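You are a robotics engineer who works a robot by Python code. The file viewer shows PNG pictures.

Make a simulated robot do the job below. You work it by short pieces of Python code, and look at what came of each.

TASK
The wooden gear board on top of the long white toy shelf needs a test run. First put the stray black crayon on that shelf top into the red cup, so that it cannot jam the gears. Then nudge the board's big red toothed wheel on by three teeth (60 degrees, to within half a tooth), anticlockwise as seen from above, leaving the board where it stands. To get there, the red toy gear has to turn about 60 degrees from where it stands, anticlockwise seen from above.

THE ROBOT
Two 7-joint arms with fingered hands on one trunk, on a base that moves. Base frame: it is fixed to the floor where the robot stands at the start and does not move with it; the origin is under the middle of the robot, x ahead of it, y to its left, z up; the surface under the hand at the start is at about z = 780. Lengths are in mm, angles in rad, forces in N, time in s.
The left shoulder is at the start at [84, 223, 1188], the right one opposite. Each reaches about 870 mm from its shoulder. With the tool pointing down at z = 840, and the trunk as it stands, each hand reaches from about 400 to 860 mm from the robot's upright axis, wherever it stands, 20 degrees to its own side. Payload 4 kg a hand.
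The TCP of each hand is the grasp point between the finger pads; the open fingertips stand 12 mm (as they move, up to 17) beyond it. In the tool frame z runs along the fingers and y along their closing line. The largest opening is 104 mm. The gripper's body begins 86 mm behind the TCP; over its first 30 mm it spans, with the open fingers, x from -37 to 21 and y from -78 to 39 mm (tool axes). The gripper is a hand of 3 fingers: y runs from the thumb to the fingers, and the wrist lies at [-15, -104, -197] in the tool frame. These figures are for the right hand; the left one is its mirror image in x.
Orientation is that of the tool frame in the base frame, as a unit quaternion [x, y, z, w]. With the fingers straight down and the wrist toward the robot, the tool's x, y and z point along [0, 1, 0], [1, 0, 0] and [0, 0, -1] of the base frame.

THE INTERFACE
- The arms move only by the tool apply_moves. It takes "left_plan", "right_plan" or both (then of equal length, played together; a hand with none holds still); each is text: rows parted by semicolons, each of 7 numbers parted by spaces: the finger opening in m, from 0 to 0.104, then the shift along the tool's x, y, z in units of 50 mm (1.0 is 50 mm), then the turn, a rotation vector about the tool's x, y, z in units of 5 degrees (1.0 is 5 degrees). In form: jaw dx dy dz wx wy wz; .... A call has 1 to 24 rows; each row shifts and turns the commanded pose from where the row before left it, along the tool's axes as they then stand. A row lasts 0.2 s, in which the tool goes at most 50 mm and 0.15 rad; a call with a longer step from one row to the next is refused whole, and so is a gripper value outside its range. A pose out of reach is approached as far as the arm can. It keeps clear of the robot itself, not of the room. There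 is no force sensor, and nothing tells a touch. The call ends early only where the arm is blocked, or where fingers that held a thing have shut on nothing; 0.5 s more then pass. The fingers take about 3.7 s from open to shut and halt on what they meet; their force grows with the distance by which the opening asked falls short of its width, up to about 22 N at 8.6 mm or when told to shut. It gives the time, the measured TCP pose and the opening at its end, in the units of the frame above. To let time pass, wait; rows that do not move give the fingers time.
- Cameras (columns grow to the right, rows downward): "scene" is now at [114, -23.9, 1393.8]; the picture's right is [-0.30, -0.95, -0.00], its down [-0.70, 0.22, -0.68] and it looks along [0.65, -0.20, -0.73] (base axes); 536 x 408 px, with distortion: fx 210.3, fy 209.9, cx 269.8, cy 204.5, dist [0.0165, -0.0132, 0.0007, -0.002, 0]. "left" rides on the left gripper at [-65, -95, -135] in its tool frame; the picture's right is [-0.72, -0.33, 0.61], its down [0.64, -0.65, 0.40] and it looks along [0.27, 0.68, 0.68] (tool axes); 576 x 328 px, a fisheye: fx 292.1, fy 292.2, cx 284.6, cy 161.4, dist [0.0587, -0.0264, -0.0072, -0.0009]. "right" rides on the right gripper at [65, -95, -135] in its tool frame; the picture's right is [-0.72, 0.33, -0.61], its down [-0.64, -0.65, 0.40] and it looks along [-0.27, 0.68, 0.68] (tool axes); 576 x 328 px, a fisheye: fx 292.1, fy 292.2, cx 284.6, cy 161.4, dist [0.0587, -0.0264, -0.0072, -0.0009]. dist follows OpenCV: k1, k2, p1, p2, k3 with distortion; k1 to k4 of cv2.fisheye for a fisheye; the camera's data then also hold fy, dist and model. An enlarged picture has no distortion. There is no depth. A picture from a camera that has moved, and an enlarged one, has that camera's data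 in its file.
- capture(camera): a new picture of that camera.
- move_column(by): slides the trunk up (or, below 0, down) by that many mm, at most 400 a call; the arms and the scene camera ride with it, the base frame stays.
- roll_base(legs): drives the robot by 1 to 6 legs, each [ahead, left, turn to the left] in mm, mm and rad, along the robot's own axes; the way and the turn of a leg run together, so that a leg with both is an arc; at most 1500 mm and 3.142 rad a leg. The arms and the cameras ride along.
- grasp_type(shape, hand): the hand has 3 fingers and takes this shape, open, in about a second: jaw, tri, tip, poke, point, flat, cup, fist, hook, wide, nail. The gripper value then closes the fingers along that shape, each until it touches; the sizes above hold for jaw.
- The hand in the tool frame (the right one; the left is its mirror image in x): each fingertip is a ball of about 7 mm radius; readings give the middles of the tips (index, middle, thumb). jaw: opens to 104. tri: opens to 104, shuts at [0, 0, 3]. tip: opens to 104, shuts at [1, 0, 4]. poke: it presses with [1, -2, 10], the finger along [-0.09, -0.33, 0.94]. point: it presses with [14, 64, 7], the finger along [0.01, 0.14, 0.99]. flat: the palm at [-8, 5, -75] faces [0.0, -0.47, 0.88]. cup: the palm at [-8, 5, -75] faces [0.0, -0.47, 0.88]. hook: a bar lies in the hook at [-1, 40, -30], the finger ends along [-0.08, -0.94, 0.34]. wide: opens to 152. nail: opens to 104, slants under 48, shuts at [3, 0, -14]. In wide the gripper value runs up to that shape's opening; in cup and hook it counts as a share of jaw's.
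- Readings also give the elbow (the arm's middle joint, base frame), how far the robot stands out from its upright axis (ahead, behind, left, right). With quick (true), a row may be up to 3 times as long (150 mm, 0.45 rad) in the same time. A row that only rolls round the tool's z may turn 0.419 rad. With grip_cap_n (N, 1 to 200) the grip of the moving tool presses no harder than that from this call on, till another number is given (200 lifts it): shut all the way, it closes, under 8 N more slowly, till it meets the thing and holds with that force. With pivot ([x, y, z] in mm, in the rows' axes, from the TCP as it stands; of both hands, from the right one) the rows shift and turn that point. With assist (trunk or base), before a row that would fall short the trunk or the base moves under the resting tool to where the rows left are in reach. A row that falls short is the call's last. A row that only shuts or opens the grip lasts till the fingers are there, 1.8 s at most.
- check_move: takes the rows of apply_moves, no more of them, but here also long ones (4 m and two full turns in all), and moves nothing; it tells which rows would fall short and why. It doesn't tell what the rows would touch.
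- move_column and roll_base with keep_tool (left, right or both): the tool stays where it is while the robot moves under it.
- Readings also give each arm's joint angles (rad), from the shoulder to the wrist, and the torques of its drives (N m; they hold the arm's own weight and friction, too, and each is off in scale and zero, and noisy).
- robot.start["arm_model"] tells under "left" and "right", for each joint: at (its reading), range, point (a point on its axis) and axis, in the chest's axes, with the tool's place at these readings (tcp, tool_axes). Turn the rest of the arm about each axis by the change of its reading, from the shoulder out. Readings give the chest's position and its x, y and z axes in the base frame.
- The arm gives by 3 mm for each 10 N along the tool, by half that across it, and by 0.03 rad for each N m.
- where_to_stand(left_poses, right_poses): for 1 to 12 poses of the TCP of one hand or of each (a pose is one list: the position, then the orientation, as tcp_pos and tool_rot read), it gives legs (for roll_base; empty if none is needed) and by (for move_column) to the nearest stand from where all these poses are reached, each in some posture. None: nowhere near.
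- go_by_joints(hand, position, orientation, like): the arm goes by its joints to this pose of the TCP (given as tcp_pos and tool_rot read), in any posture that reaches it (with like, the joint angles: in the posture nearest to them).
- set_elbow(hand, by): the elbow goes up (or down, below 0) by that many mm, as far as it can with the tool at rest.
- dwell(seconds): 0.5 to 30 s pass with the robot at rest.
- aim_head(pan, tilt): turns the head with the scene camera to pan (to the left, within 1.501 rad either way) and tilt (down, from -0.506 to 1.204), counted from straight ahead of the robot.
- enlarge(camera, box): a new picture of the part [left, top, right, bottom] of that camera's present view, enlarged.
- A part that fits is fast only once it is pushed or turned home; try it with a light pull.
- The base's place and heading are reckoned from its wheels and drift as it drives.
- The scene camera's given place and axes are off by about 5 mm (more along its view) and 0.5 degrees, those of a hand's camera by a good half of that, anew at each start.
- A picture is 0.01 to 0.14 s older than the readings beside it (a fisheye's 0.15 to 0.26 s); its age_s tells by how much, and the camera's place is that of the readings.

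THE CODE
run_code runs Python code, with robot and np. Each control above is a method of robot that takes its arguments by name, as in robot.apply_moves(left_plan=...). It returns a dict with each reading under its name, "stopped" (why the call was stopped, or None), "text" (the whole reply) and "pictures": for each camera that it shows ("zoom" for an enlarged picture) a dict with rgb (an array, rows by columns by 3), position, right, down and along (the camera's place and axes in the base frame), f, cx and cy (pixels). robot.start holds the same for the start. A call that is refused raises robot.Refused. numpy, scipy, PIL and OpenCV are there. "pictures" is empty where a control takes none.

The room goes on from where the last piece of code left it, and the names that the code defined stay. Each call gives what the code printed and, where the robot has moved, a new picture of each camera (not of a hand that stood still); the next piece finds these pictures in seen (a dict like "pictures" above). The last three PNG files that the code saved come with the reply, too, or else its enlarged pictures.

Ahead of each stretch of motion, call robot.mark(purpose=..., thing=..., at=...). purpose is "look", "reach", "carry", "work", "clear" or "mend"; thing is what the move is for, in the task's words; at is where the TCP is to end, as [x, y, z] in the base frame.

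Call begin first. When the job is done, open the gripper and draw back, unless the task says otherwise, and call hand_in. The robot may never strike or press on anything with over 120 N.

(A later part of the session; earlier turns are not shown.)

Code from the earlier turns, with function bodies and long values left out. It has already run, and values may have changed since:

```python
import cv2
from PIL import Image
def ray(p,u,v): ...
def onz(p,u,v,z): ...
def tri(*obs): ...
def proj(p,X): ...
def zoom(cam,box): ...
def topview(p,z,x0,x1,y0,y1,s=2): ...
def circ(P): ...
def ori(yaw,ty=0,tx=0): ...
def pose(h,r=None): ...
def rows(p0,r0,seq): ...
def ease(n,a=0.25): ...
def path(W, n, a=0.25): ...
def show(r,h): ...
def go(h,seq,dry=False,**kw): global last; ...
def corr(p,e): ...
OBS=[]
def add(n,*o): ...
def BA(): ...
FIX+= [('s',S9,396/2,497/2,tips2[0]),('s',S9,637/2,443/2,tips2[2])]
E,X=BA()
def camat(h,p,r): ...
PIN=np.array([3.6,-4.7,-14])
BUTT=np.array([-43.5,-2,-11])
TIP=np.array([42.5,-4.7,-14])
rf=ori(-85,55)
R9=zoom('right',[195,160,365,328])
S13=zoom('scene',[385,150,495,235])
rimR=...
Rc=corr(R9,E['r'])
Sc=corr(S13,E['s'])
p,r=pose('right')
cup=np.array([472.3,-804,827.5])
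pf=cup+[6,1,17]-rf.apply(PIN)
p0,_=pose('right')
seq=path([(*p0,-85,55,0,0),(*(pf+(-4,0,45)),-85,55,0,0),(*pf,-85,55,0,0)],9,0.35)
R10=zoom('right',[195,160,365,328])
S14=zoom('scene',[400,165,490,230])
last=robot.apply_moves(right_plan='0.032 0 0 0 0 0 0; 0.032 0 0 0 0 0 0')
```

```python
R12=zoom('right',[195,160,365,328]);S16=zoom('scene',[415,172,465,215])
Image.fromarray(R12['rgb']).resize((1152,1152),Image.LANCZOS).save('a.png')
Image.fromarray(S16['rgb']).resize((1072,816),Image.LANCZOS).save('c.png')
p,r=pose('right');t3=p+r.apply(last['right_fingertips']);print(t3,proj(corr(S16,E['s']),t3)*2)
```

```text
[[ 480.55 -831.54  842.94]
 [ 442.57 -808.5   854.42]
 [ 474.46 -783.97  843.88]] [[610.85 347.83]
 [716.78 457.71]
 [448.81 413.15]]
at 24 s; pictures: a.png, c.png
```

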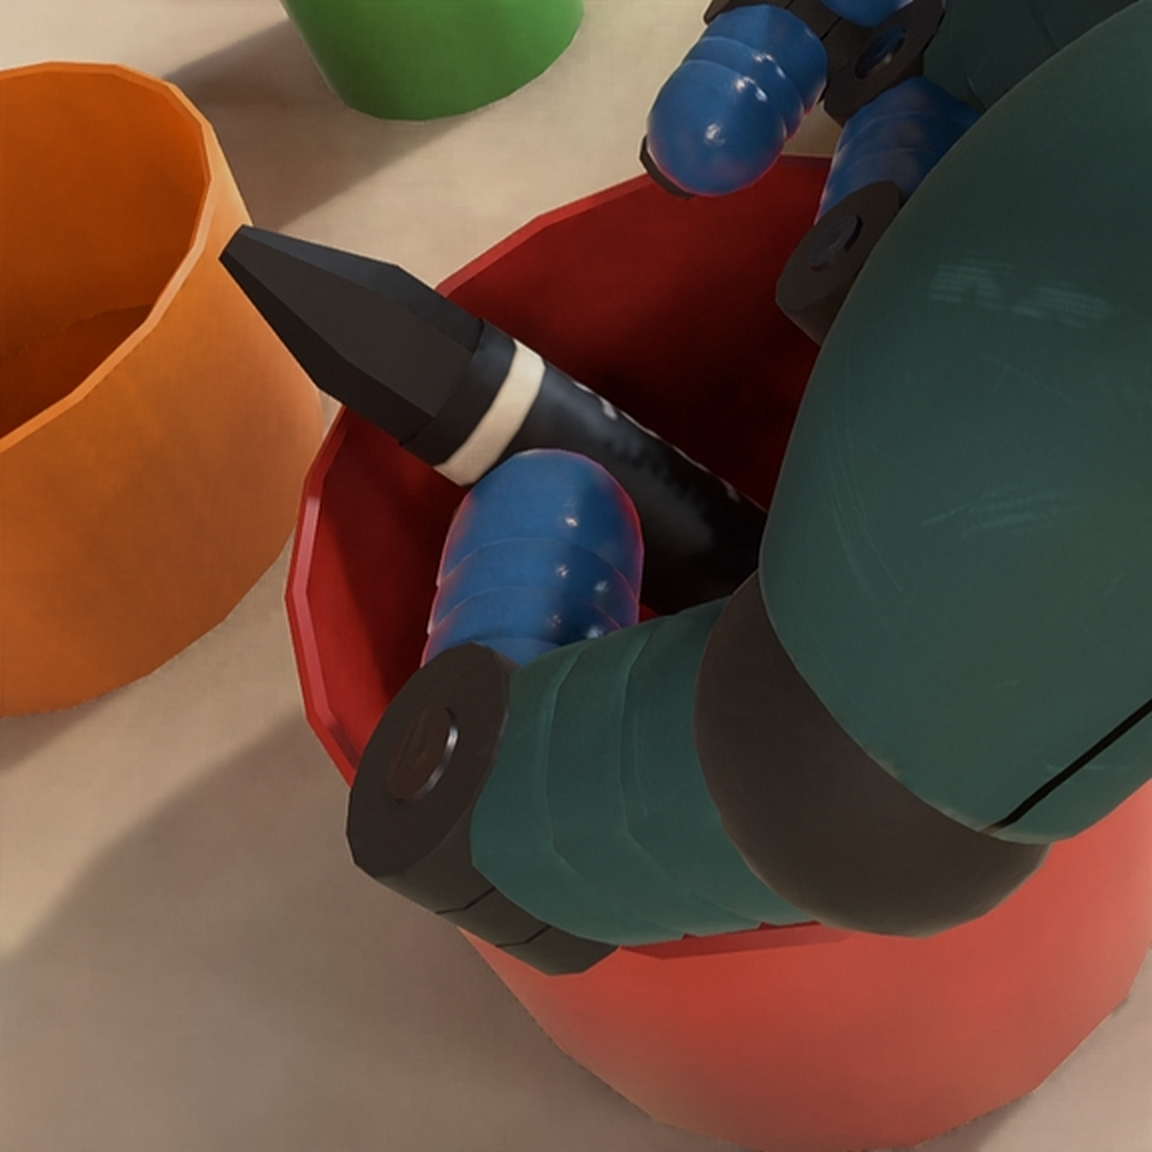

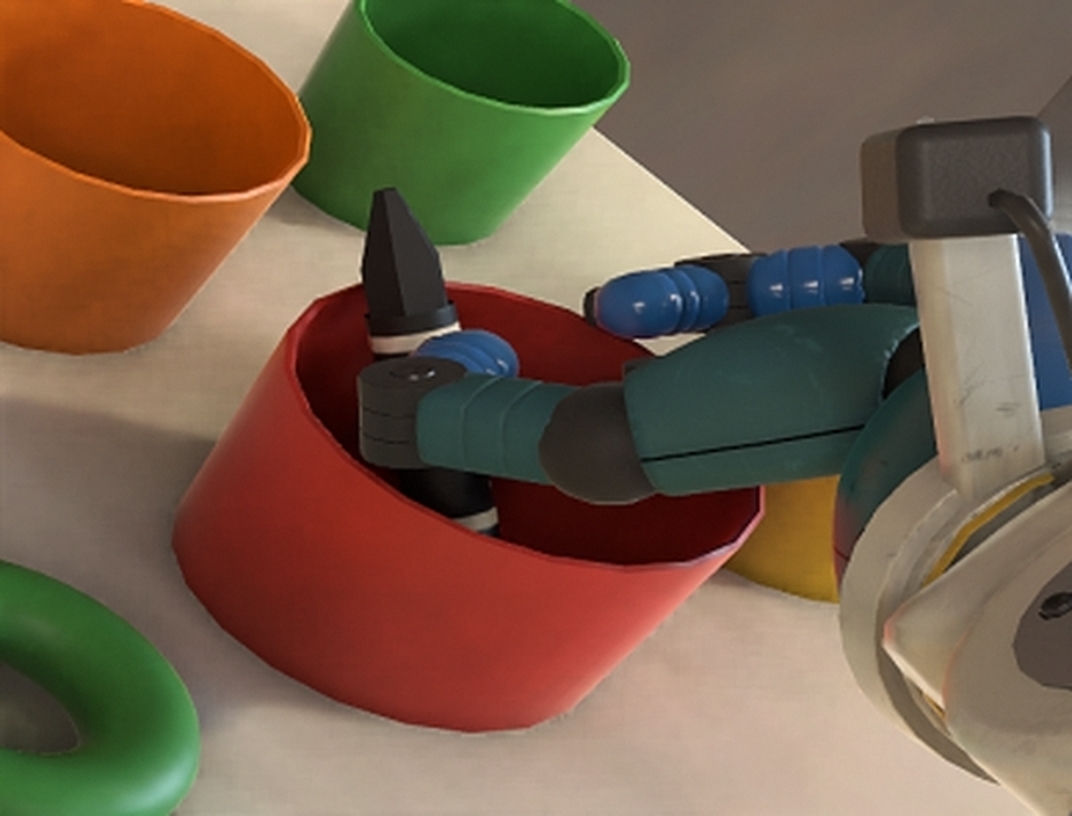

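```python
Rc=corr(R12,E['r']);Sc=corr(S16,E['s'])
off=np.array([632,305])/2-proj(Sc,t3[0])[0];print(off*2, proj(Rc,t3)*2)
offR=np.array([716,124])/2-proj(Rc,t3[0])[0];print(offR*2)
T=[]
for a,b in [((232,243),(386,190)),((490,415),(414,335)),((546,546),(480,368))]:
    P,e=tri((Rc,*(np.array(a)/2-offR)),(Sc,*(np.array(b)/2-off)));T.append(P);print(P,r.inv().apply(P-p),e)
d=T[1]-T[0];print(np.linalg.norm(d));d/=np.linalg.norm(d);print(d,'butt',T[0]+86*d,T[0]+86*d-cup)
rim2=np.array([(780,157),(650,176),(538,218),(342,406),(303,492),(288,597),(305,712),(665,955),(845,938)])/2
for z in (824,827.5,831): print(z,circ(np.array([onz(Rc,*uv,z) for uv in rim2])))
```

```text
[ 21.15 -42.83] [[ 727.95  134.2 ]
 [1041.66  293.46]
 [ 583.18  541.4 ]]
[-11.95 -10.2 ]
[ 516.83 -800.02  851.16] [31.55 -5.18 14.05] [0.17 0.17]
[ 495.84 -801.71  829.17] [ 1.43 -5.21  9.65] [0.01 0.01]
[ 471.88 -779.15  849.43] [  5.16 -29.61 -20.1 ] [0.92 0.92]
30.439329106027298
[-0.69 -0.06 -0.72] butt [ 457.55 -804.79  789.03] [-14.75  -0.79 -38.47]
824 (array([ 474.5 , -804.77]), np.float64(43.375125227750054), np.float64(0.1453189979102016))
827.5 (array([ 472.92, -802.62]), np.float64(42.266672565268095), np.float64(0.14160536643835983))
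831 (array([ 471.34, -800.47]), np.float64(41.15821990281736), np.float64(0.13789173496654508))
at 24 s; pictures: none, as the robot has not moved
```

```python
robot.mark(purpose='clear',thing='black crayon in the red cup',at=[420,-760,950])
p0,_=pose('right')
go('right',path([(*p0,-85,55,0,32),(468,-803,880,-85,55,0,50),(420,-760,950,-82,48,0,104)],9,0.35))
R13=zoom('right',[195,160,365,328]);S17=zoom('scene',[415,172,465,215])
L6=zoom('left',[335,215,405,285])
print(last['left_tcp_pos'],last['left_tool_rot'])
```

```text
max step 21.84460100345163 0.03845537860742838 every row is in reach
right fingertips at the last pose, as now bent (base frame): [[416.0, -783.0, 959.0], [378.0, -762.0, 975.0], [407.0, -736.0, 960.0]]
stopped: None t 26.5
  tcp_pos [420.4, -760.1, 948.2]
  tool_rot [0.91, 0.064, 0.409, -0.03]
  grip_width 96.8
  fingertips [[-0.2, 57.2, 3.2], [-8.8, -4.0, -47.5], [-0.1, -59.6, 0.2]]
  joint angles [-0.166, 0.771, 0.834, 1.513, 0.73, -0.942, 1.011]
  joint torques [4.75, 14.45, 3.99, 4.74, 0.13, 0.88, -0.2]
  elbow [41.9, -465.4, 967.2]
  chest [-12.8, -1.5, 1184.8] base [0.6, 0.7, 0.001]
[521.1, 269.4, 1118.3] [0.707, 0.707, 0.002, -0.001]
at 27 s; pictures: scene, right, 076_zoom.png, 077_zoom.png, 078_zoom.png
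```

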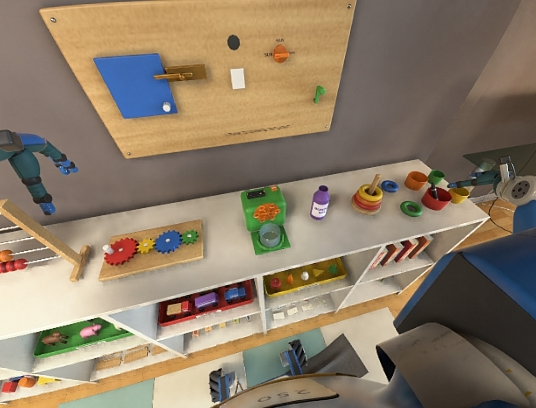

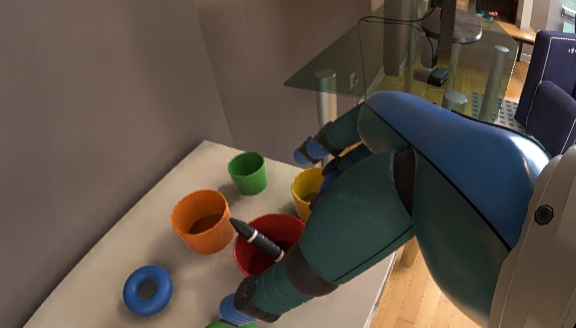

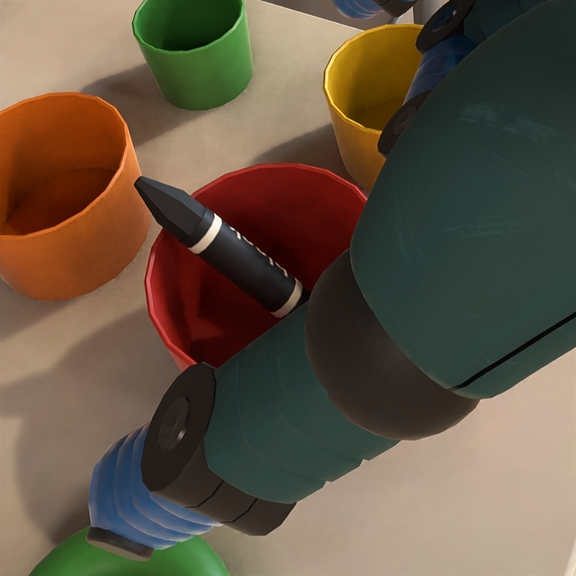

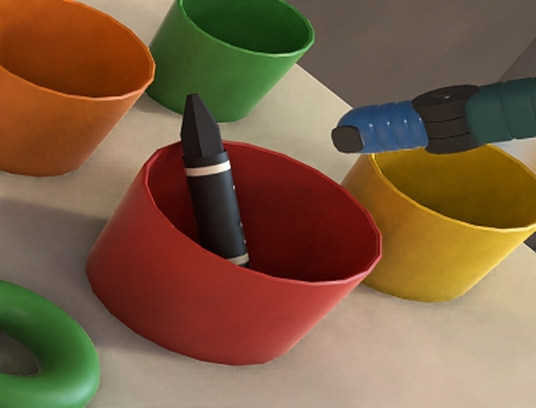

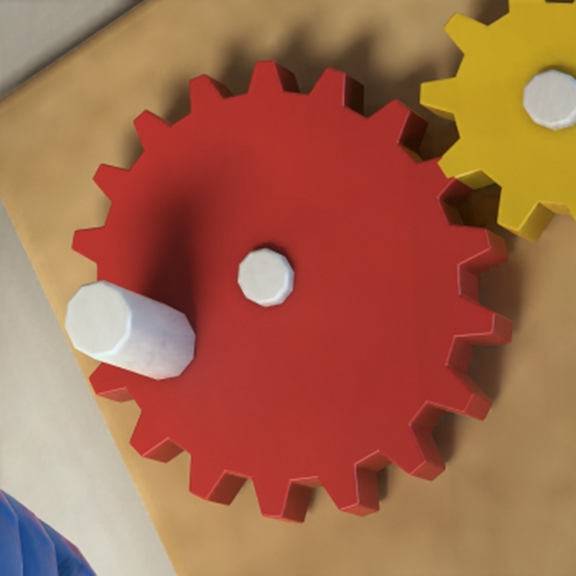

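```python
def phase(p,c,z,rad,N,col):
    th=np.radians(np.arange(0,360,0.25));P=np.c_[c[0]+rad*np.cos(th),c[1]+rad*np.sin(th),np.full(len(th),z)]
    uv=proj(p,P).astype(np.float32);v=cv2.remap(np.ascontiguousarray(p['rgb']),uv[None,:,0],uv[None,:,1],cv2.INTER_LINEAR)[0].astype(float)
    m=np.exp(-np.linalg.norm(v-col,axis=1)**2/2/22**2);s=(m*np.exp(1j*N*th)).sum()
    return np.degrees(np.angle(s))/N,abs(s)/len(th)
Lc=corr(L6,E['l']);hub0=onz(Lc,264.5,277,810);peg0=onz(Lc,97,317.5,840);print(hub0,peg0,np.degrees(np.arctan2(*(peg0-hub0)[1::-1])),np.linalg.norm((peg0-hub0)[:2]))
print('peg base',onz(Lc,163,345,807.5))
print('phase',phase(Lc,hub0,807.5,47,18,L6['rgb'][380,300].astype(float)))
SB=zoom('scene',[90,205,220,305]);SG=zoom('scene',[95,225,155,275])
Image.fromarray(np.hstack([topview(Lc,807.5,525,650,260,385,5),topview(corr(SG,E['s']),807.5,525,650,260,385,5)])).save('a.png')
robot.mark(purpose='reach',thing='big red toothed wheel (its handle peg)',at=[608,343,829])
last=robot.grasp_type(shape='poke',hand='left');show(last,'left')
Image.fromarray(zoom('scene',[0,115,130,225])['rgb']).save('b.png')
```

```text
[585.3  322.73 810.  ] [587.09 350.94 840.  ] 86.37969071137314 28.27058370509865
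peg base [586.57 351.56 807.5 ]
phase (np.float64(7.280925791283135), np.float64(0.20047230748012312))
stopped: None t 30.6
  tcp_pos [521.1, 269.5, 1118.3]
  tool_rot [0.707, 0.707, 0.002, -0.001]
  grip_width 0.0
  fingertips [[-2.9, 1.7, 2.2], [9.1, -3.4, -44.9], [-11.3, 1.9, -38.4]]
  joint angles [0.735, 0.862, -0.016, 2.093, 0.899, -1.983, 0.613]
  joint torques [10.04, 8.12, 4.24, 1.37, -0.29, 0.56, -0.06]
  elbow [290.4, 442.5, 1067.7]
  chest [-12.8, -1.5, 1184.9] base [0.6, 0.7, 0.001]
at 31 s; pictures: scene, left, a.png, b.png
```

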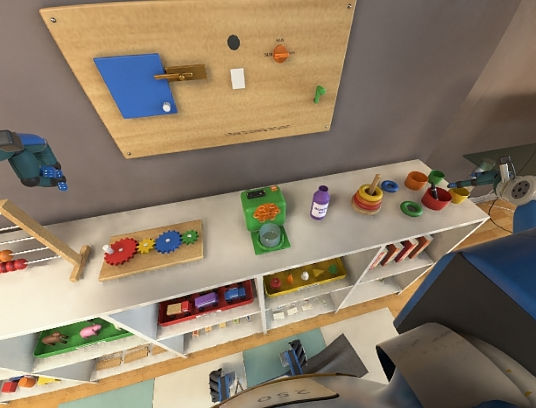

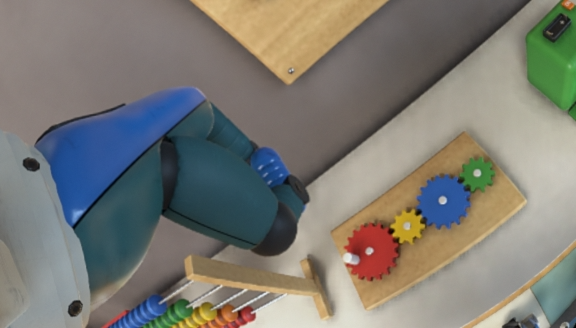

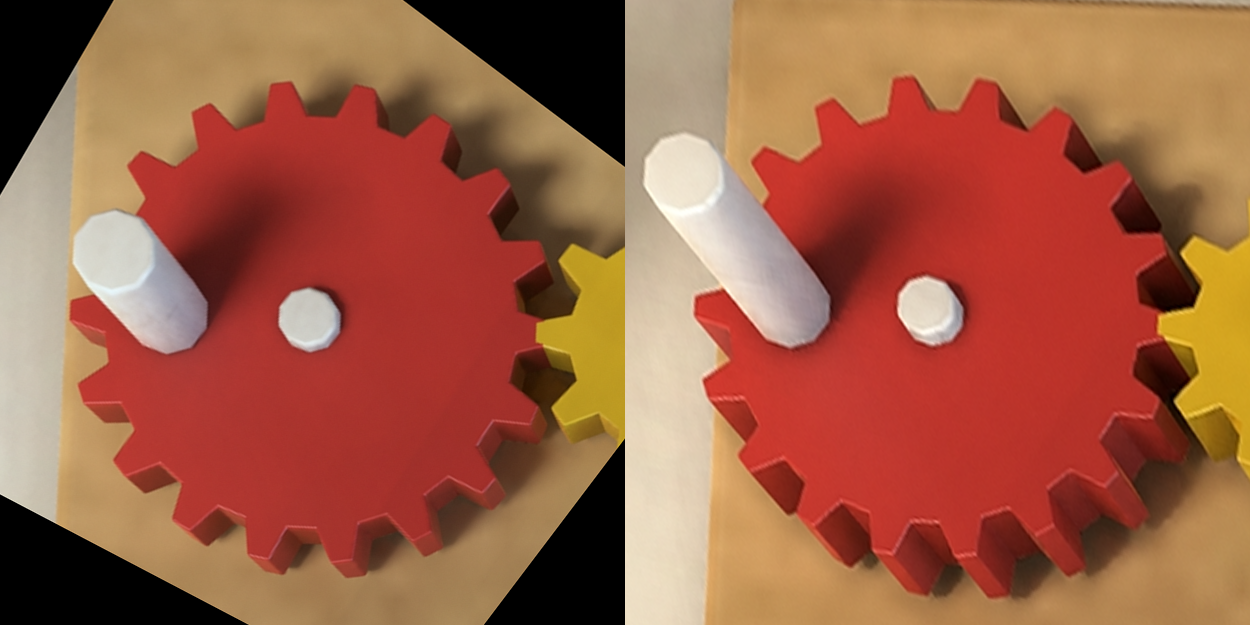

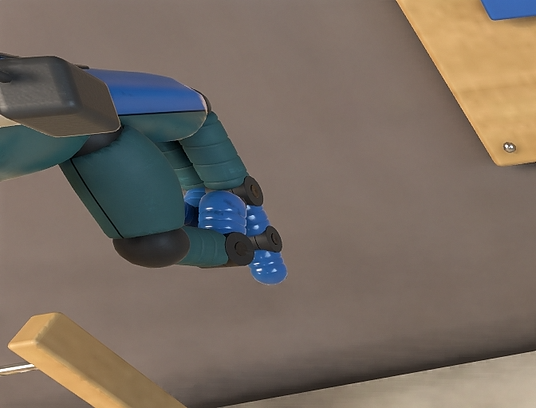

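```python
L7=zoom('left',[230,140,330,260]);S18=zoom('scene',[15,152,80,200])
Image.fromarray(L7['rgb']).save('a.png')
Image.fromarray(S18['rgb']).resize((1072,816),Image.LANCZOS).save('c.png')
p,r=pose('left');t4=p+r.apply(last['left_fingertips']);print(t4,proj(corr(L7,E['l']),t4),proj(L7,t4),proj(corr(S18,E['s']),t4)*2)
```

```text
[[ 522.8   266.61 1116.09]
 [ 517.64  278.41 1163.23]
 [ 522.95  258.04 1156.65]] [[376.85 303.08]
 [ 62.69 275.68]
 [219.98 146.97]] [[378.99 342.67]
 [ 55.9  321.22]
 [217.99 188.23]] [[845.58 594.16]
 [406.1  328.39]
 [681.26 314.  ]]
at 33 s; pictures: a.png, c.png
```

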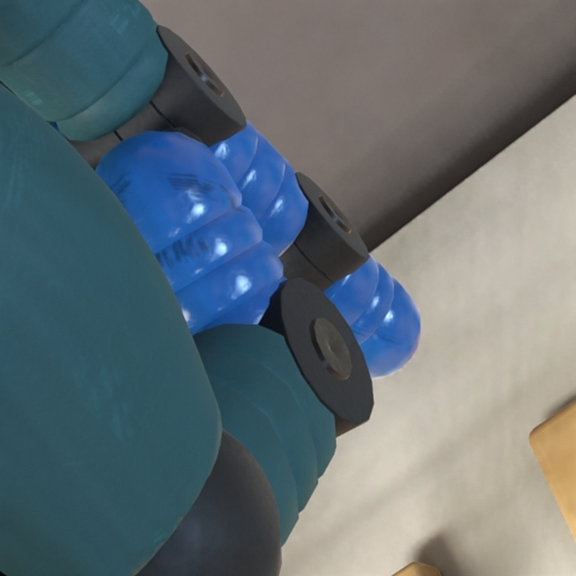

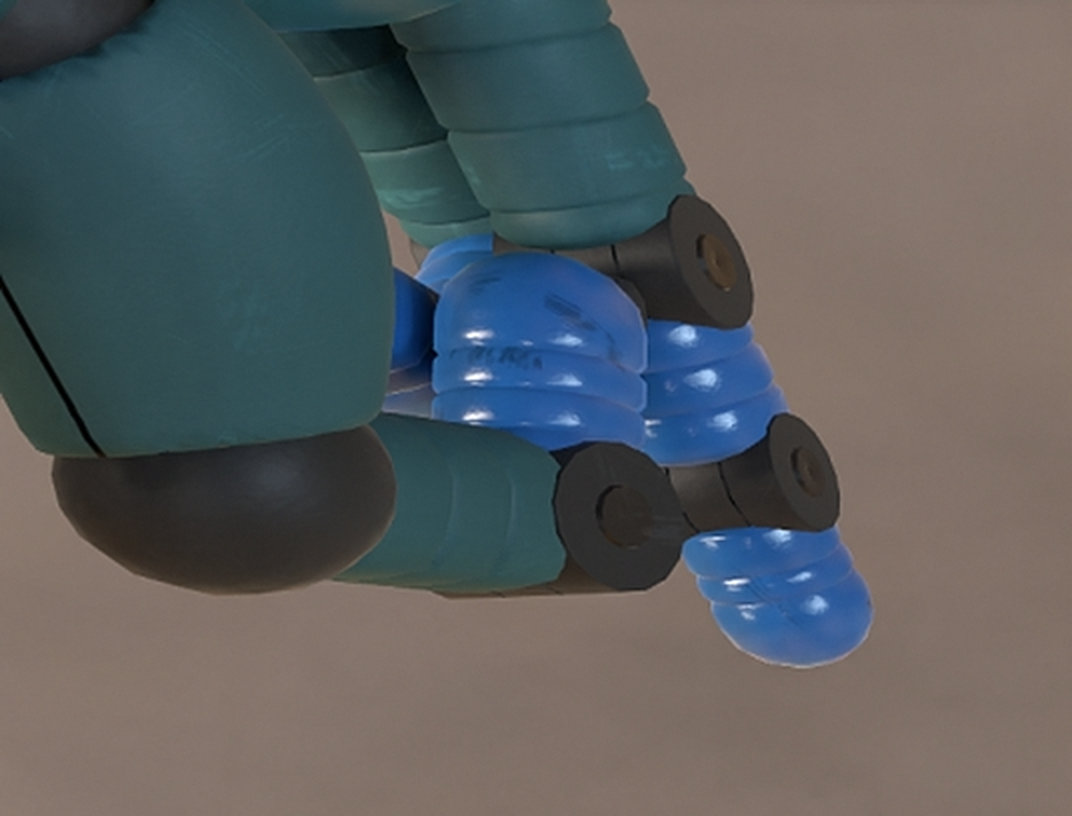

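```python
FIX+=[('l',L7,368,325,t4[0]),('s',S18,793/2,607/2,t4[0]),('s',S16,316,152.5,t3[0])]
OBS[:]=[o for o in OBS if o[0] not in ('wrapA','wrapB','cone')]
add('red',('l',L6,264.5,277));add('peg',('l',L6,97,317.5))
E,X=BA()
for n,a,b in [('thumb IP',(333,347),(628,517)),('DIP',(338,216),(808,470)),('PIP',(207,75),(716,262))]:
    P,e=tri((corr(L7,E['l']),*a),(corr(S18,E['s']),b[0]/2,b[1]/2));print(n,r.inv().apply(P-p),e)
print(ori(0,0,12).as_matrix())
```

```text
cost 31.831871692180936 52
{'s': array([ 1.22,  0.2 ,  2.54, -0.12, -0.32,  0.08]), 'l': array([ 0.98,  0.7 , -3.54, -0.47,  0.12,  0.36]), 'r': array([-1.1 , -0.95,  4.42, -0.08, -0.24, -0.31])}
[ 0.02  0.63  0.48  0.44  0.4  -0.22  0.44  0.42  0.14 -1.11 -0.02  0.16  0.01  0.02 -0.08  0.41 -0.13 -0.13  0.41 -0.46  0.04 -0.23 -0.52  0.43  0.01  0.86
  0.14 -0.13  0.25  0.66  0.43  0.1   0.35  0.7  -0.3  -1.03  0.39  0.72 -0.9  -0.65 -0.02  1.11 -0.55 -0.71 -0.26  0.86  2.87  1.72  0.21  0.65 -0.64 -0.94
 -0.35 -0.45 -0.41 -1.98 -1.37  0.11 -1.78  1.01  0.41  0.32 -1.95  0.32  0.9  -0.82  0.18 -1.1   1.39 -0.65 -0.05  0.42  0.08 -0.27 -0.05  0.24]
BR [649.16  72.25 793.92] [2.58 1.15 3.32]
FR [494.75  79.15 795.65] [1.32 0.99 2.61]
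blue [579.86 181.89 810.28] [1.31 0.82 1.81]
green [576.46 114.8  810.37] [1.3  0.7  1.81]
peg [587.75 349.31 840.85] [1.75 1.62 2.8 ]
red [586.33 321.38 810.32] [1.35 1.23 1.82]
tip [413.2  235.54 785.13] [0.77 0.99 1.82]
yel [583.39 249.14 810.21] [1.36 1.02 1.79]
thumb IP [-10.43 -19.48 -27.18] [0.66 0.66]
DIP [-11.87   5.2  -13.54] [0.5 0.5]
PIP [-14.91  13.96 -37.36] [0.7 0.7]
[[ 0.    0.98 -0.21]
 [ 1.    0.    0.  ]
 [ 0.   -0.21 -0.98]]
at 33 s; pictures: none, as the robot has not moved
```

```python
BALL=np.array([-2.9,1.7,2.2]);OR=(12,8,12);rg=ori(*OR);hub=X['red'].copy()
def tcp_at(a,z,rad=28.3): return np.array([hub[0]+rad*np.cos(np.radians(a)),hub[1]+rad*np.sin(np.radians(a)),z])-rg.apply(BALL)
print('wrist',tcp_at(43,829)+rg.apply([15,-104,-197]),tcp_at(90,829)+rg.apply([15,-104,-197]),'thumb low',tcp_at(43,829)+rg.apply([[3,-20,-12],[-10,-20,-18]]))
robot.mark(purpose='reach',thing='big red toothed wheel (its handle peg)',at=[round(float(x)) for x in tcp_at(43,829)])
p0,_=pose('left')
ph=tcp_at(43,856)
seq=path([(*p0,0,0,0,0),(*(ph+(-8,-7,75)),11,7.3,11,0),(*ph,*OR,0)],12,0.35)
go('left',seq)
L8=zoom('left',[255,150,425,310]);S19=zoom('scene',[85,205,185,285])
Image.fromarray(L8['rgb']).resize((1152,1152),Image.LANCZOS).save('a.png')
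Image.fromarray(S19['rgb']).resize((1072,816),Image.LANCZOS).save('c.png')
```

```text
wrist [ 548.6   318.04 1046.36] [ 527.9   327.03 1046.36] thumb low [[588.49 340.69 848.07]
 [592.18 327.46 852.11]]
max step 32.42943657774522 0.05315953169672574 every row is in reach
left fingertips at the last pose, as now bent (base frame): [[606.0, 341.0, 854.0], [612.0, 347.0, 904.0], [614.0, 334.0, 896.0]]
stopped: None t 36.6
  tcp_pos [605.5, 344.2, 858.1]
  tool_rot [0.629, 0.767, -0.039, -0.12]
  grip_width 0.0
  fingertips [[-3.5, -0.8, 3.1], [8.9, -4.1, -47.8], [-6.1, -2.8, -40.7]]
  joint angles [0.613, 0.869, -0.49, 1.534, 0.681, -1.457, 0.607]
  joint torques [11.84, 9.78, 6.02, 3.76, -0.24, 0.51, -0.09]
  elbow [265.1, 439.4, 1033.5]
  chest [-12.6, -1.4, 1185.6] base [0.6, 0.7, 0.001]
at 37 s; pictures: scene, left, a.png, c.png
```

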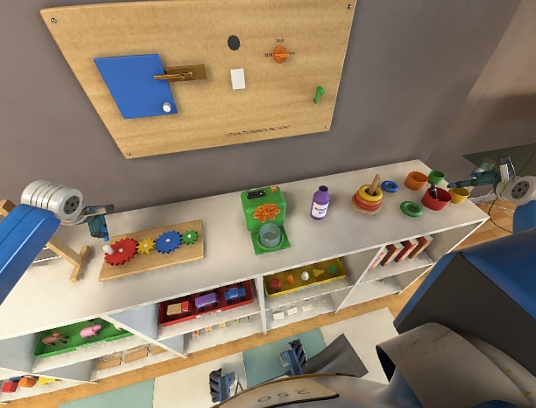

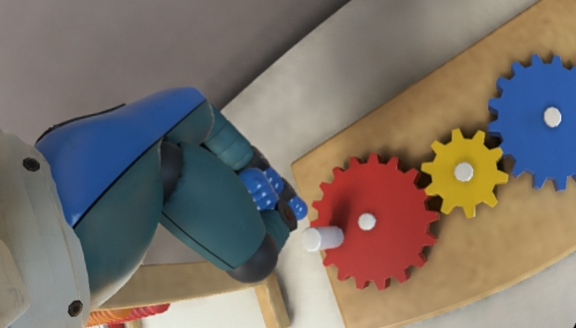

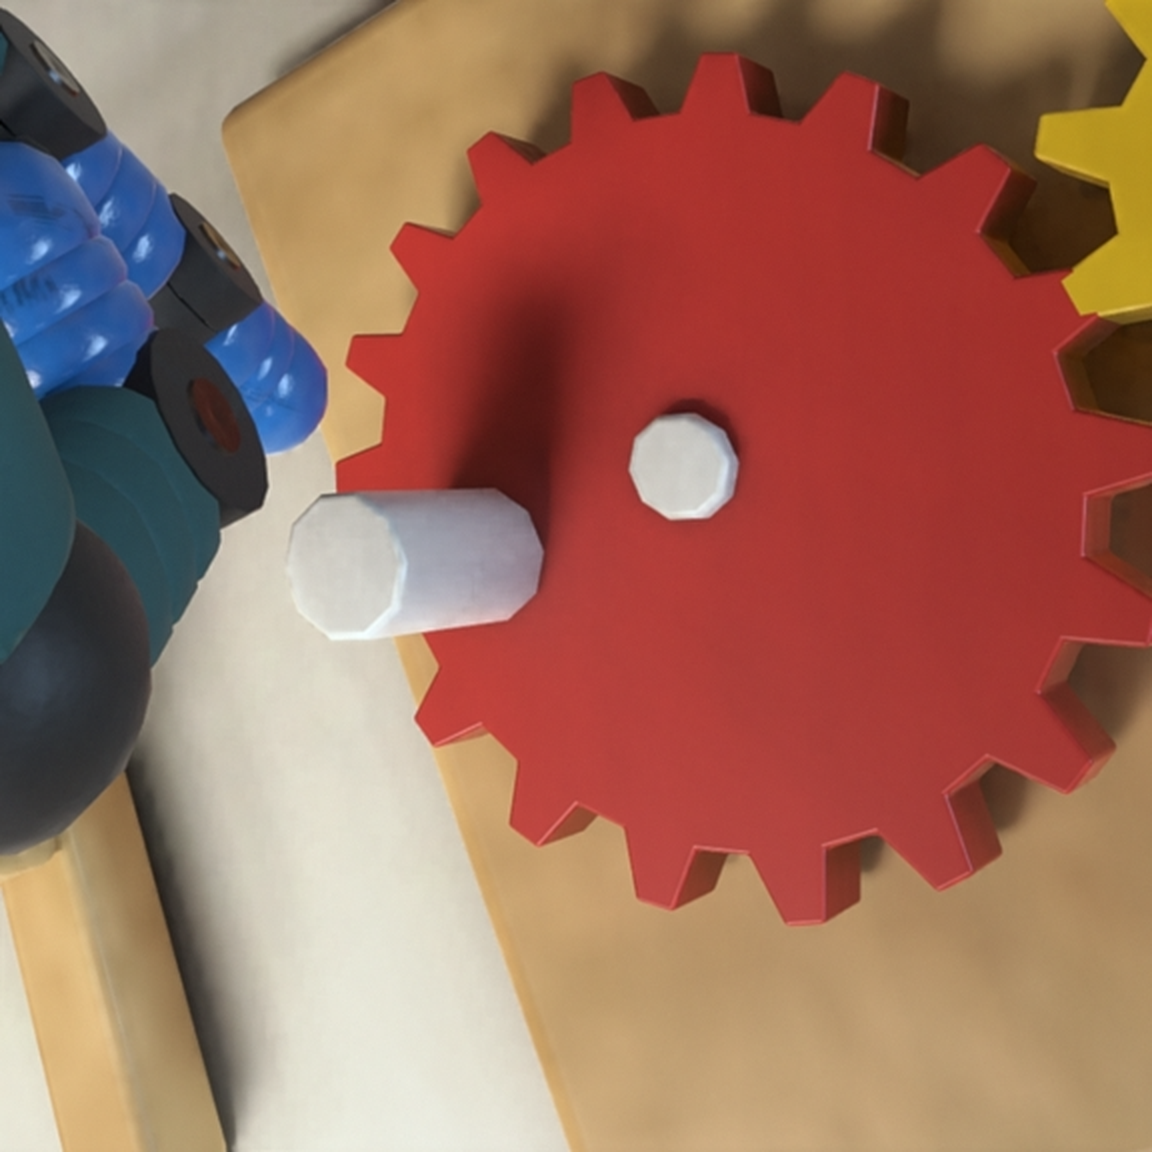

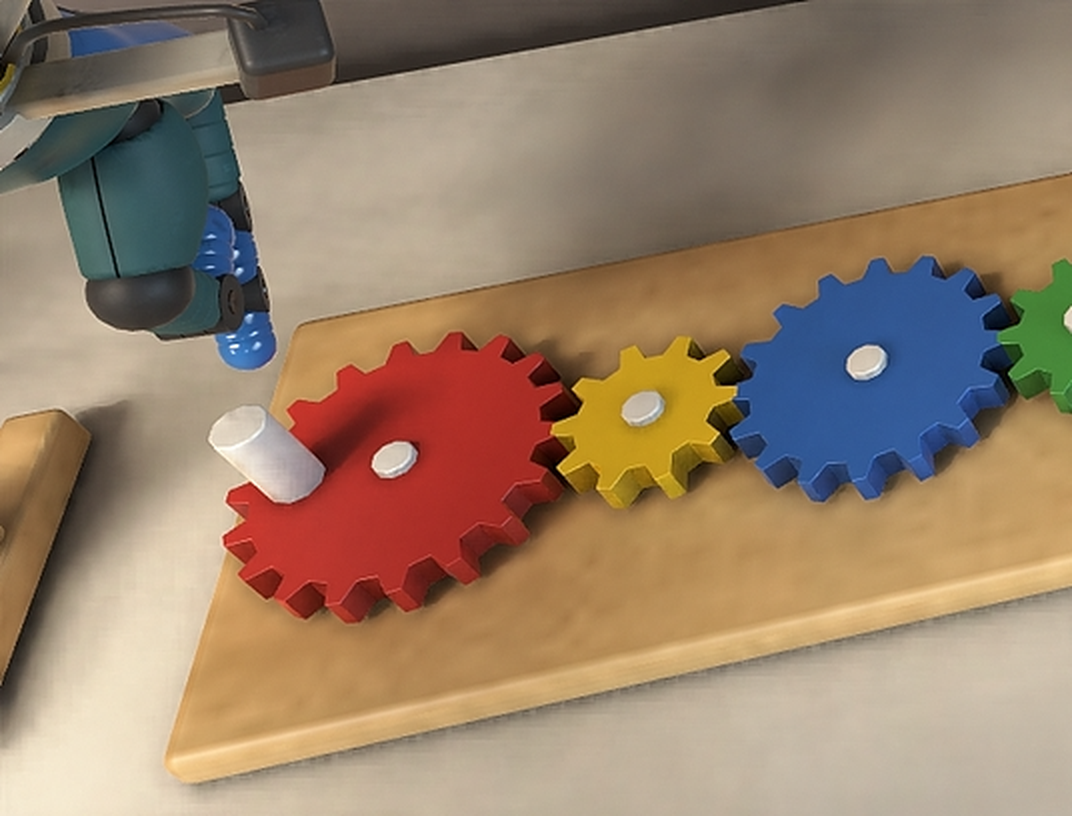

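```python
p,r=pose('left');BALL=np.array(last['left_fingertips'][0]);t5=p+r.apply(BALL);print(t5)
add('red',('l',L8,340,233),('s',S19,196.5,229));add('peg',('l',L8,172,282.5),('s',S19,119,213.5))
FIX+=[('l',L8,133,195,t5),('s',S19,123.5,171.5,t5)]
E,X=BA()
Lc=corr(L8,E['l']);print(onz(Lc,340,233,X['red'][2]),onz(Lc,172,282.5,X['peg'][2]))
print('peg dia',np.linalg.norm(onz(Lc,172,246,X['peg'][2])-onz(Lc,172,319.5,X['peg'][2])))
print('phase',phase(Lc,onz(Lc,340,233,X['red'][2]),X['red'][2]-2.5,45,18,L8['rgb'][330,380].astype(float)))
```

```text
[604.64 340.91 854.79]
cost 38.10206085278958 64
{'s': array([ 0.32, -0.02,  2.93, -0.16, -0.26,  0.07]), 'l': array([ 2.18,  1.75, -3.64, -0.33, -0.06,  0.37]), 'r': array([-1.09, -0.78,  5.21, -0.1 , -0.26, -0.29])}
[-0.19  0.45  0.36  0.24  0.25 -0.24  0.35  0.41  0.18 -1.09 -0.33  0.31  0.02  0.04 -0.14  0.38 -0.14 -0.08  0.42 -0.43  0.14 -0.19 -0.6   0.37 -0.06  0.87
  0.15  0.27  0.    0.51  0.32  0.11  0.5   0.83 -0.21 -0.83  0.27  0.73 -0.8  -0.58 -0.02  0.99 -0.55 -0.71 -0.27  0.86  2.85  1.97  0.09  0.65 -0.75 -1.13
 -0.58 -0.6   0.3   0.63  0.11 -0.14  0.38  0.32  0.05 -0.33 -0.25 -2.34 -1.33  0.09 -1.86  1.02  0.37  0.31 -2.04  0.31  0.85 -0.84 -1.1  -2.34  1.16 -0.76
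 -0.14  0.26  1.5   1.15  1.11  0.51 -0.03 -0.18 -0.03  0.25]
BR [650.28  72.45 792.2 ] [2.34 1.12 3.05]
FR [495.41  79.37 794.25] [1.15 0.96 2.35]
blue [580.67 182.22 808.89] [0.98 0.7  1.41]
green [577.23 115.01 808.98] [1.   0.64 1.42]
peg [589.25 350.49 838.35] [0.93 1.06 1.71]
red [587.43 322.01 808.89] [0.82 0.88 1.4 ]
tip [413.7  235.97 784.17] [0.63 0.83 1.58]
yel [584.27 249.63 808.85] [1.   0.83 1.39]
[587.91 322.   808.89] [589.57 350.69 838.35]
peg dia 15.596427393468616
phase (np.float64(6.920264194949524), np.float64(0.18920679106010105))
at 37 s; pictures: none, as the robot has not moved
```

```python
hub=np.array([587.9,322.0,808.9]);RAD=28.7;ZB=827.5
robot.mark(purpose='reach',thing='big red toothed wheel (its handle peg)',at=[round(float(x)) for x in tcp_at(45,ZB,RAD)])
p0,_=pose('left')
go('left',path([(*p0,*OR,0),(*tcp_at(45,ZB,RAD),*OR,0)],4,0.4))
robot.mark(purpose='work',thing='big red toothed wheel, 60 degrees anticlockwise',at=[round(float(x)) for x in tcp_at(117,ZB,RAD)])
go('left',[(tcp_at(45+42*s,ZB,RAD),rg,0) for s in ease(9,0.3)])
def state():
    p,r=pose('left');b=p+r.apply(last['left_fingertips'][0])-hub;print('finger angle',np.degrees(np.arctan2(b[1],b[0])),'rad',np.hypot(*b[:2]),'z',b[2]+hub[2])
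state()
L9=zoom('left',[255,110,445,290]);S20=zoom('scene',[85,205,185,285])
Image.fromarray(L9['rgb']).resize((1152,1152),Image.LANCZOS).save('a.png')
Image.fromarray(S20['rgb']).resize((1072,816),Image.LANCZOS).save('c.png')
```

```text
max step 9.381404439101857 0.004105279771948892 every row is in reach
left fingertips at the last pose, as now bent (base frame): [[609.0, 342.0, 826.0], [616.0, 349.0, 877.0], [618.0, 335.0, 869.0]]
stopped: None t 38.2
  tcp_pos [609.8, 345.7, 829.8]
  tool_rot [0.629, 0.767, -0.039, -0.12]
  grip_width 0.0
  fingertips [[-3.5, -0.8, 3.1], [8.9, -4.1, -47.8], [-6.1, -2.8, -40.7]]
  joint angles [0.6, 0.836, -0.513, 1.471, 0.651, -1.395, 0.597]
  joint torques [11.76, 9.0, 5.72, 4.11, -0.33, 0.48, 0.01]
  elbow [260.5, 433.7, 1019.6]
  chest [-12.6, -1.4, 1185.6] base [0.6, 0.7, 0.001]
max step 2.9880526267119194 0.004105279771948892 every row is in reach
left fingertips at the last pose, as now bent (base frame): [[590.0, 351.0, 827.0], [596.0, 357.0, 878.0], [598.0, 343.0, 870.0]]
stopped: None t 40.8
  tcp_pos [591.1, 352.7, 830.8]
  tool_rot [0.632, 0.765, -0.033, -0.121]
  grip_width 0.0
  fingertips [[-3.3, 0.0, 3.2], [8.9, -4.1, -47.8], [-6.1, -2.8, -40.7]]
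  joint angles [0.543, 0.88, -0.494, 1.557, 0.654, -1.401, 0.609]
  joint torques [10.72, 8.77, 5.47, 4.07, -0.18, 0.36, -0.03]
  elbow [246.9, 446.4, 1022.8]
  chest [-13.8, -2.6, 1185.3] base [0.6, 0.7, 0.001]
finger angle 83.75668015264348 rad 27.977559921155812 z 827.2275337647031
at 41 s; pictures: scene, left, a.png, c.png
```

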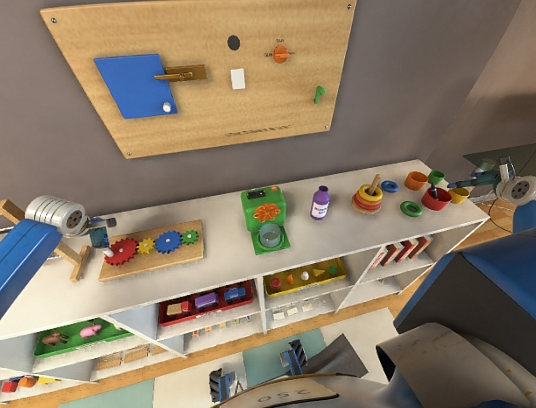

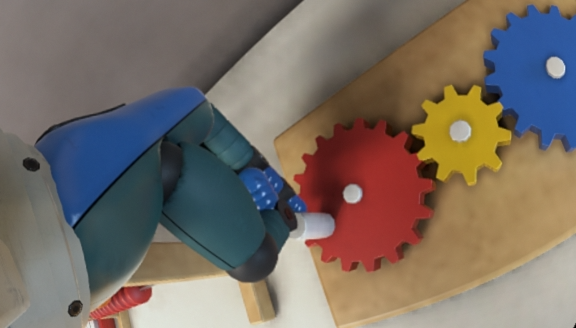

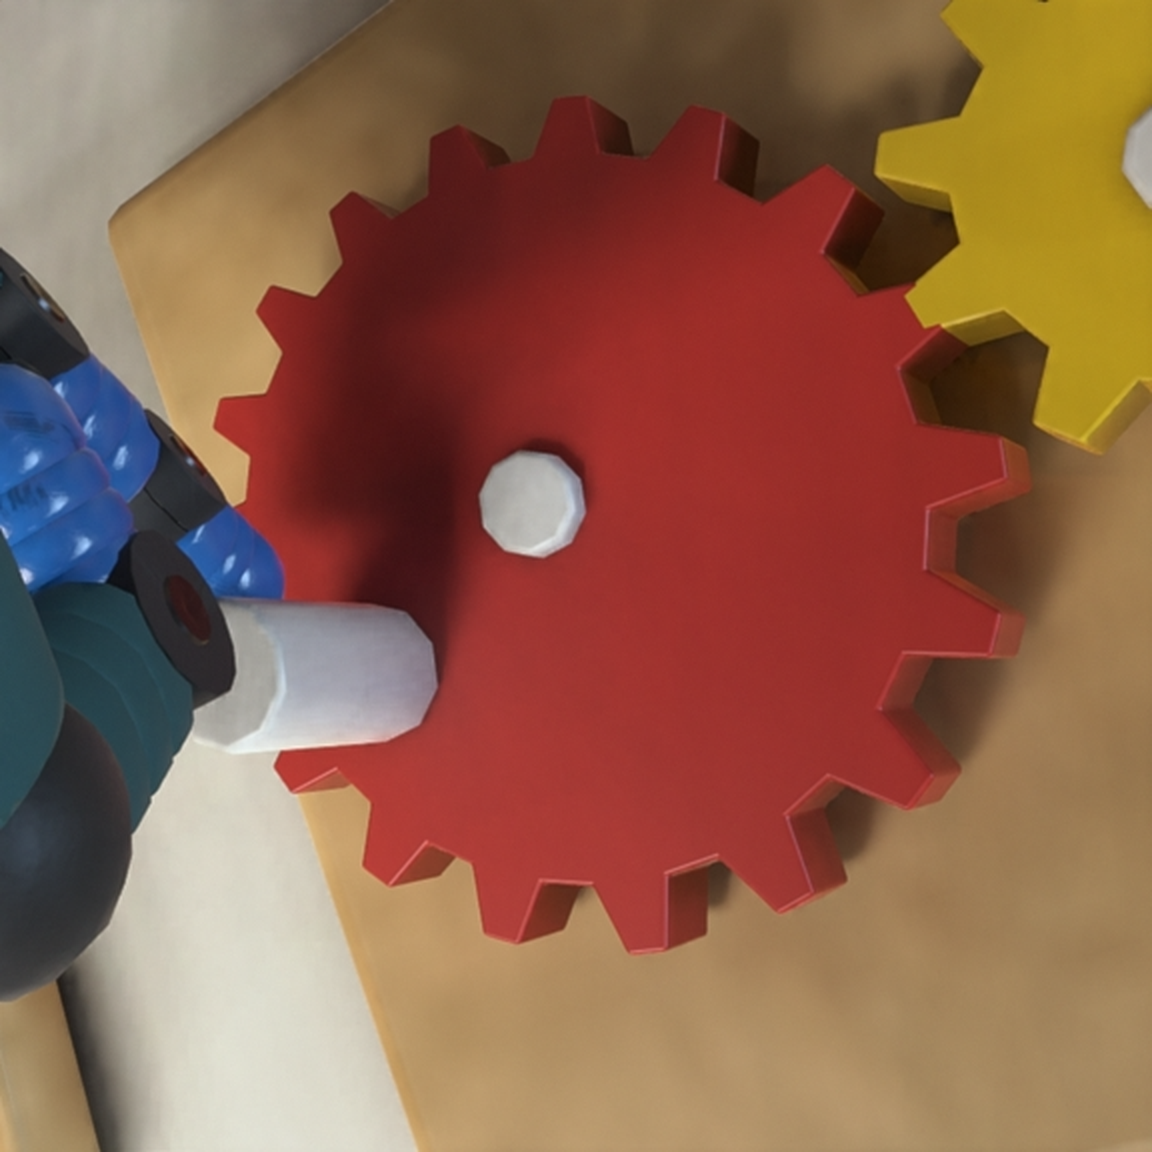

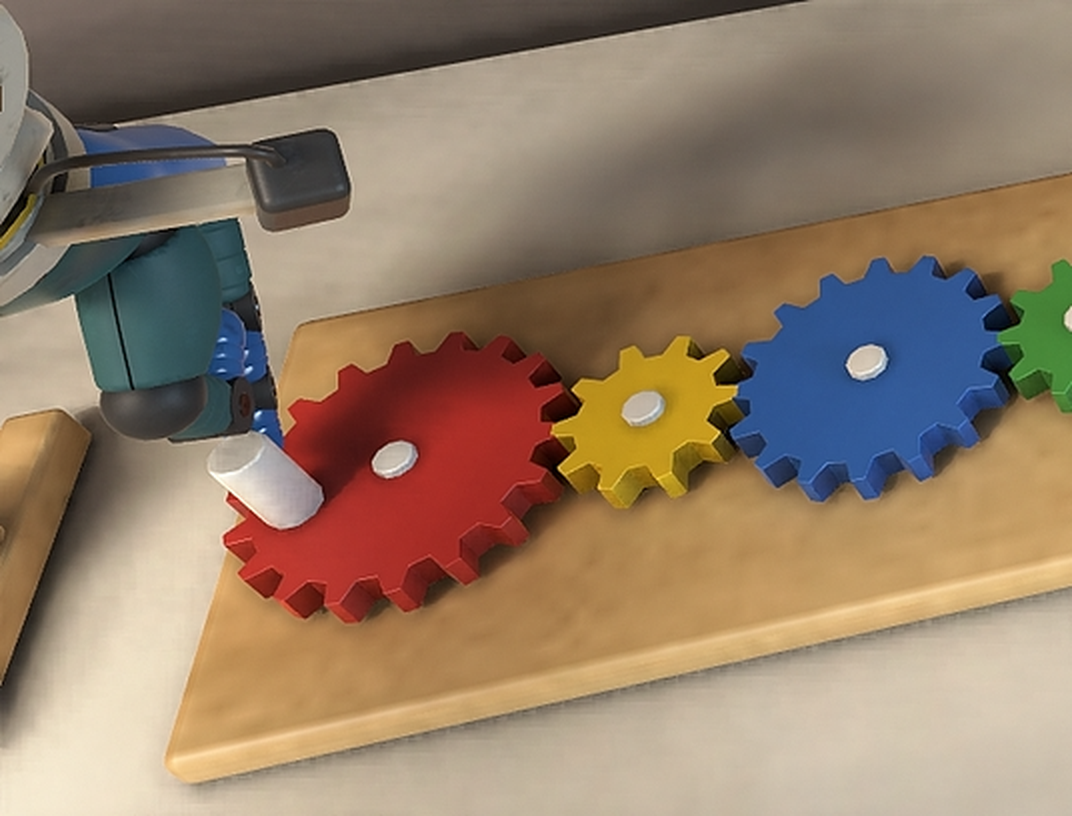

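```python
Lc=corr(L9,E['l']);h=onz(Lc,264,251.5,808.9);pg=onz(Lc,222/2,675/2,838.4);print(h,pg,np.degrees(np.arctan2(*(pg-h)[1::-1])))
print('phase',phase(Lc,h,806.4,45,18,L9['rgb'][360,330].astype(float)))
p,r=pose('left');b=p+r.apply(last['left_fingertips'][0]);print(b,np.linalg.norm((b-pg)[:2]),proj(Lc,b)*2)
Sc=corr(S20,E['s']);h=onz(Sc,196.5,229,808.9);pg=onz(Sc,236/2,453/2,838.4);print(h,pg,np.degrees(np.arctan2(*(pg-h)[1::-1])))
Sc=corr(S19,E['s']);h=onz(Sc,196.5,229,808.9);pg=onz(Sc,119,213.5,838.4);print(h,pg,np.degrees(np.arctan2(*(pg-h)[1::-1])))
```

```text
[587.86 321.45 808.9 ] [580.05 349.41 838.4 ] 105.60882834063341
phase (np.float64(6.497081901165371), np.float64(0.13975552145871542))
[590.94 349.81 827.23] 10.904667442790123 [[244.85 587.5 ]]
[587.26 322.03 808.9 ] [579.23 349.13 838.4 ] 106.52242844935157
[587.3  322.04 808.9 ] [588.91 350.41 838.4 ] 86.75308616952861
at 41 s; pictures: none, as the robot has not moved
```

```python
BALL=np.array(last['left_fingertips'][0]);_,rg=pose('left')
robot.mark(purpose='work',thing='big red toothed wheel, 60 degrees anticlockwise',at=[round(float(x)) for x in tcp_at(122,ZB,RAD)])
go('left',[(tcp_at(83.8+38.2*s,827.3,28+0.5*s),rg,0) for s in ease(9,0.3)])
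state()
L10=zoom('left',[235,100,425,280]);S21=zoom('scene',[85,205,185,285])
Image.fromarray(L10['rgb']).resize((1152,1152),Image.LANCZOS).save('a.png')
Image.fromarray(S21['rgb']).resize((1072,816),Image.LANCZOS).save('c.png')
```

```text
max step 2.682907285017505 0.0 every row is in reach
left fingertips at the last pose, as now bent (base frame): [[573.0, 348.0, 827.0], [578.0, 353.0, 878.0], [580.0, 339.0, 870.0]]
stopped: None t 43.2
  tcp_pos [573.0, 351.4, 830.5]
  tool_rot [0.632, 0.765, -0.034, -0.121]
  grip_width 0.0
  fingertips [[-3.3, 0.0, 3.2], [8.9, -4.1, -47.8], [-6.1, -2.8, -40.7]]
  joint angles [0.496, 0.902, -0.48, 1.637, 0.653, -1.421, 0.641]
  joint torques [10.38, 10.05, 6.06, 4.27, -0.3, 0.26, 0.0]
  elbow [232.9, 452.8, 1020.0]
  chest [-13.8, -2.5, 1185.2] base [0.6, 0.7, 0.001]
finger angle 119.60596228212492 rad 30.486312590476665 z 826.9321566581305
at 43 s; pictures: scene, left, a.png, c.png
```

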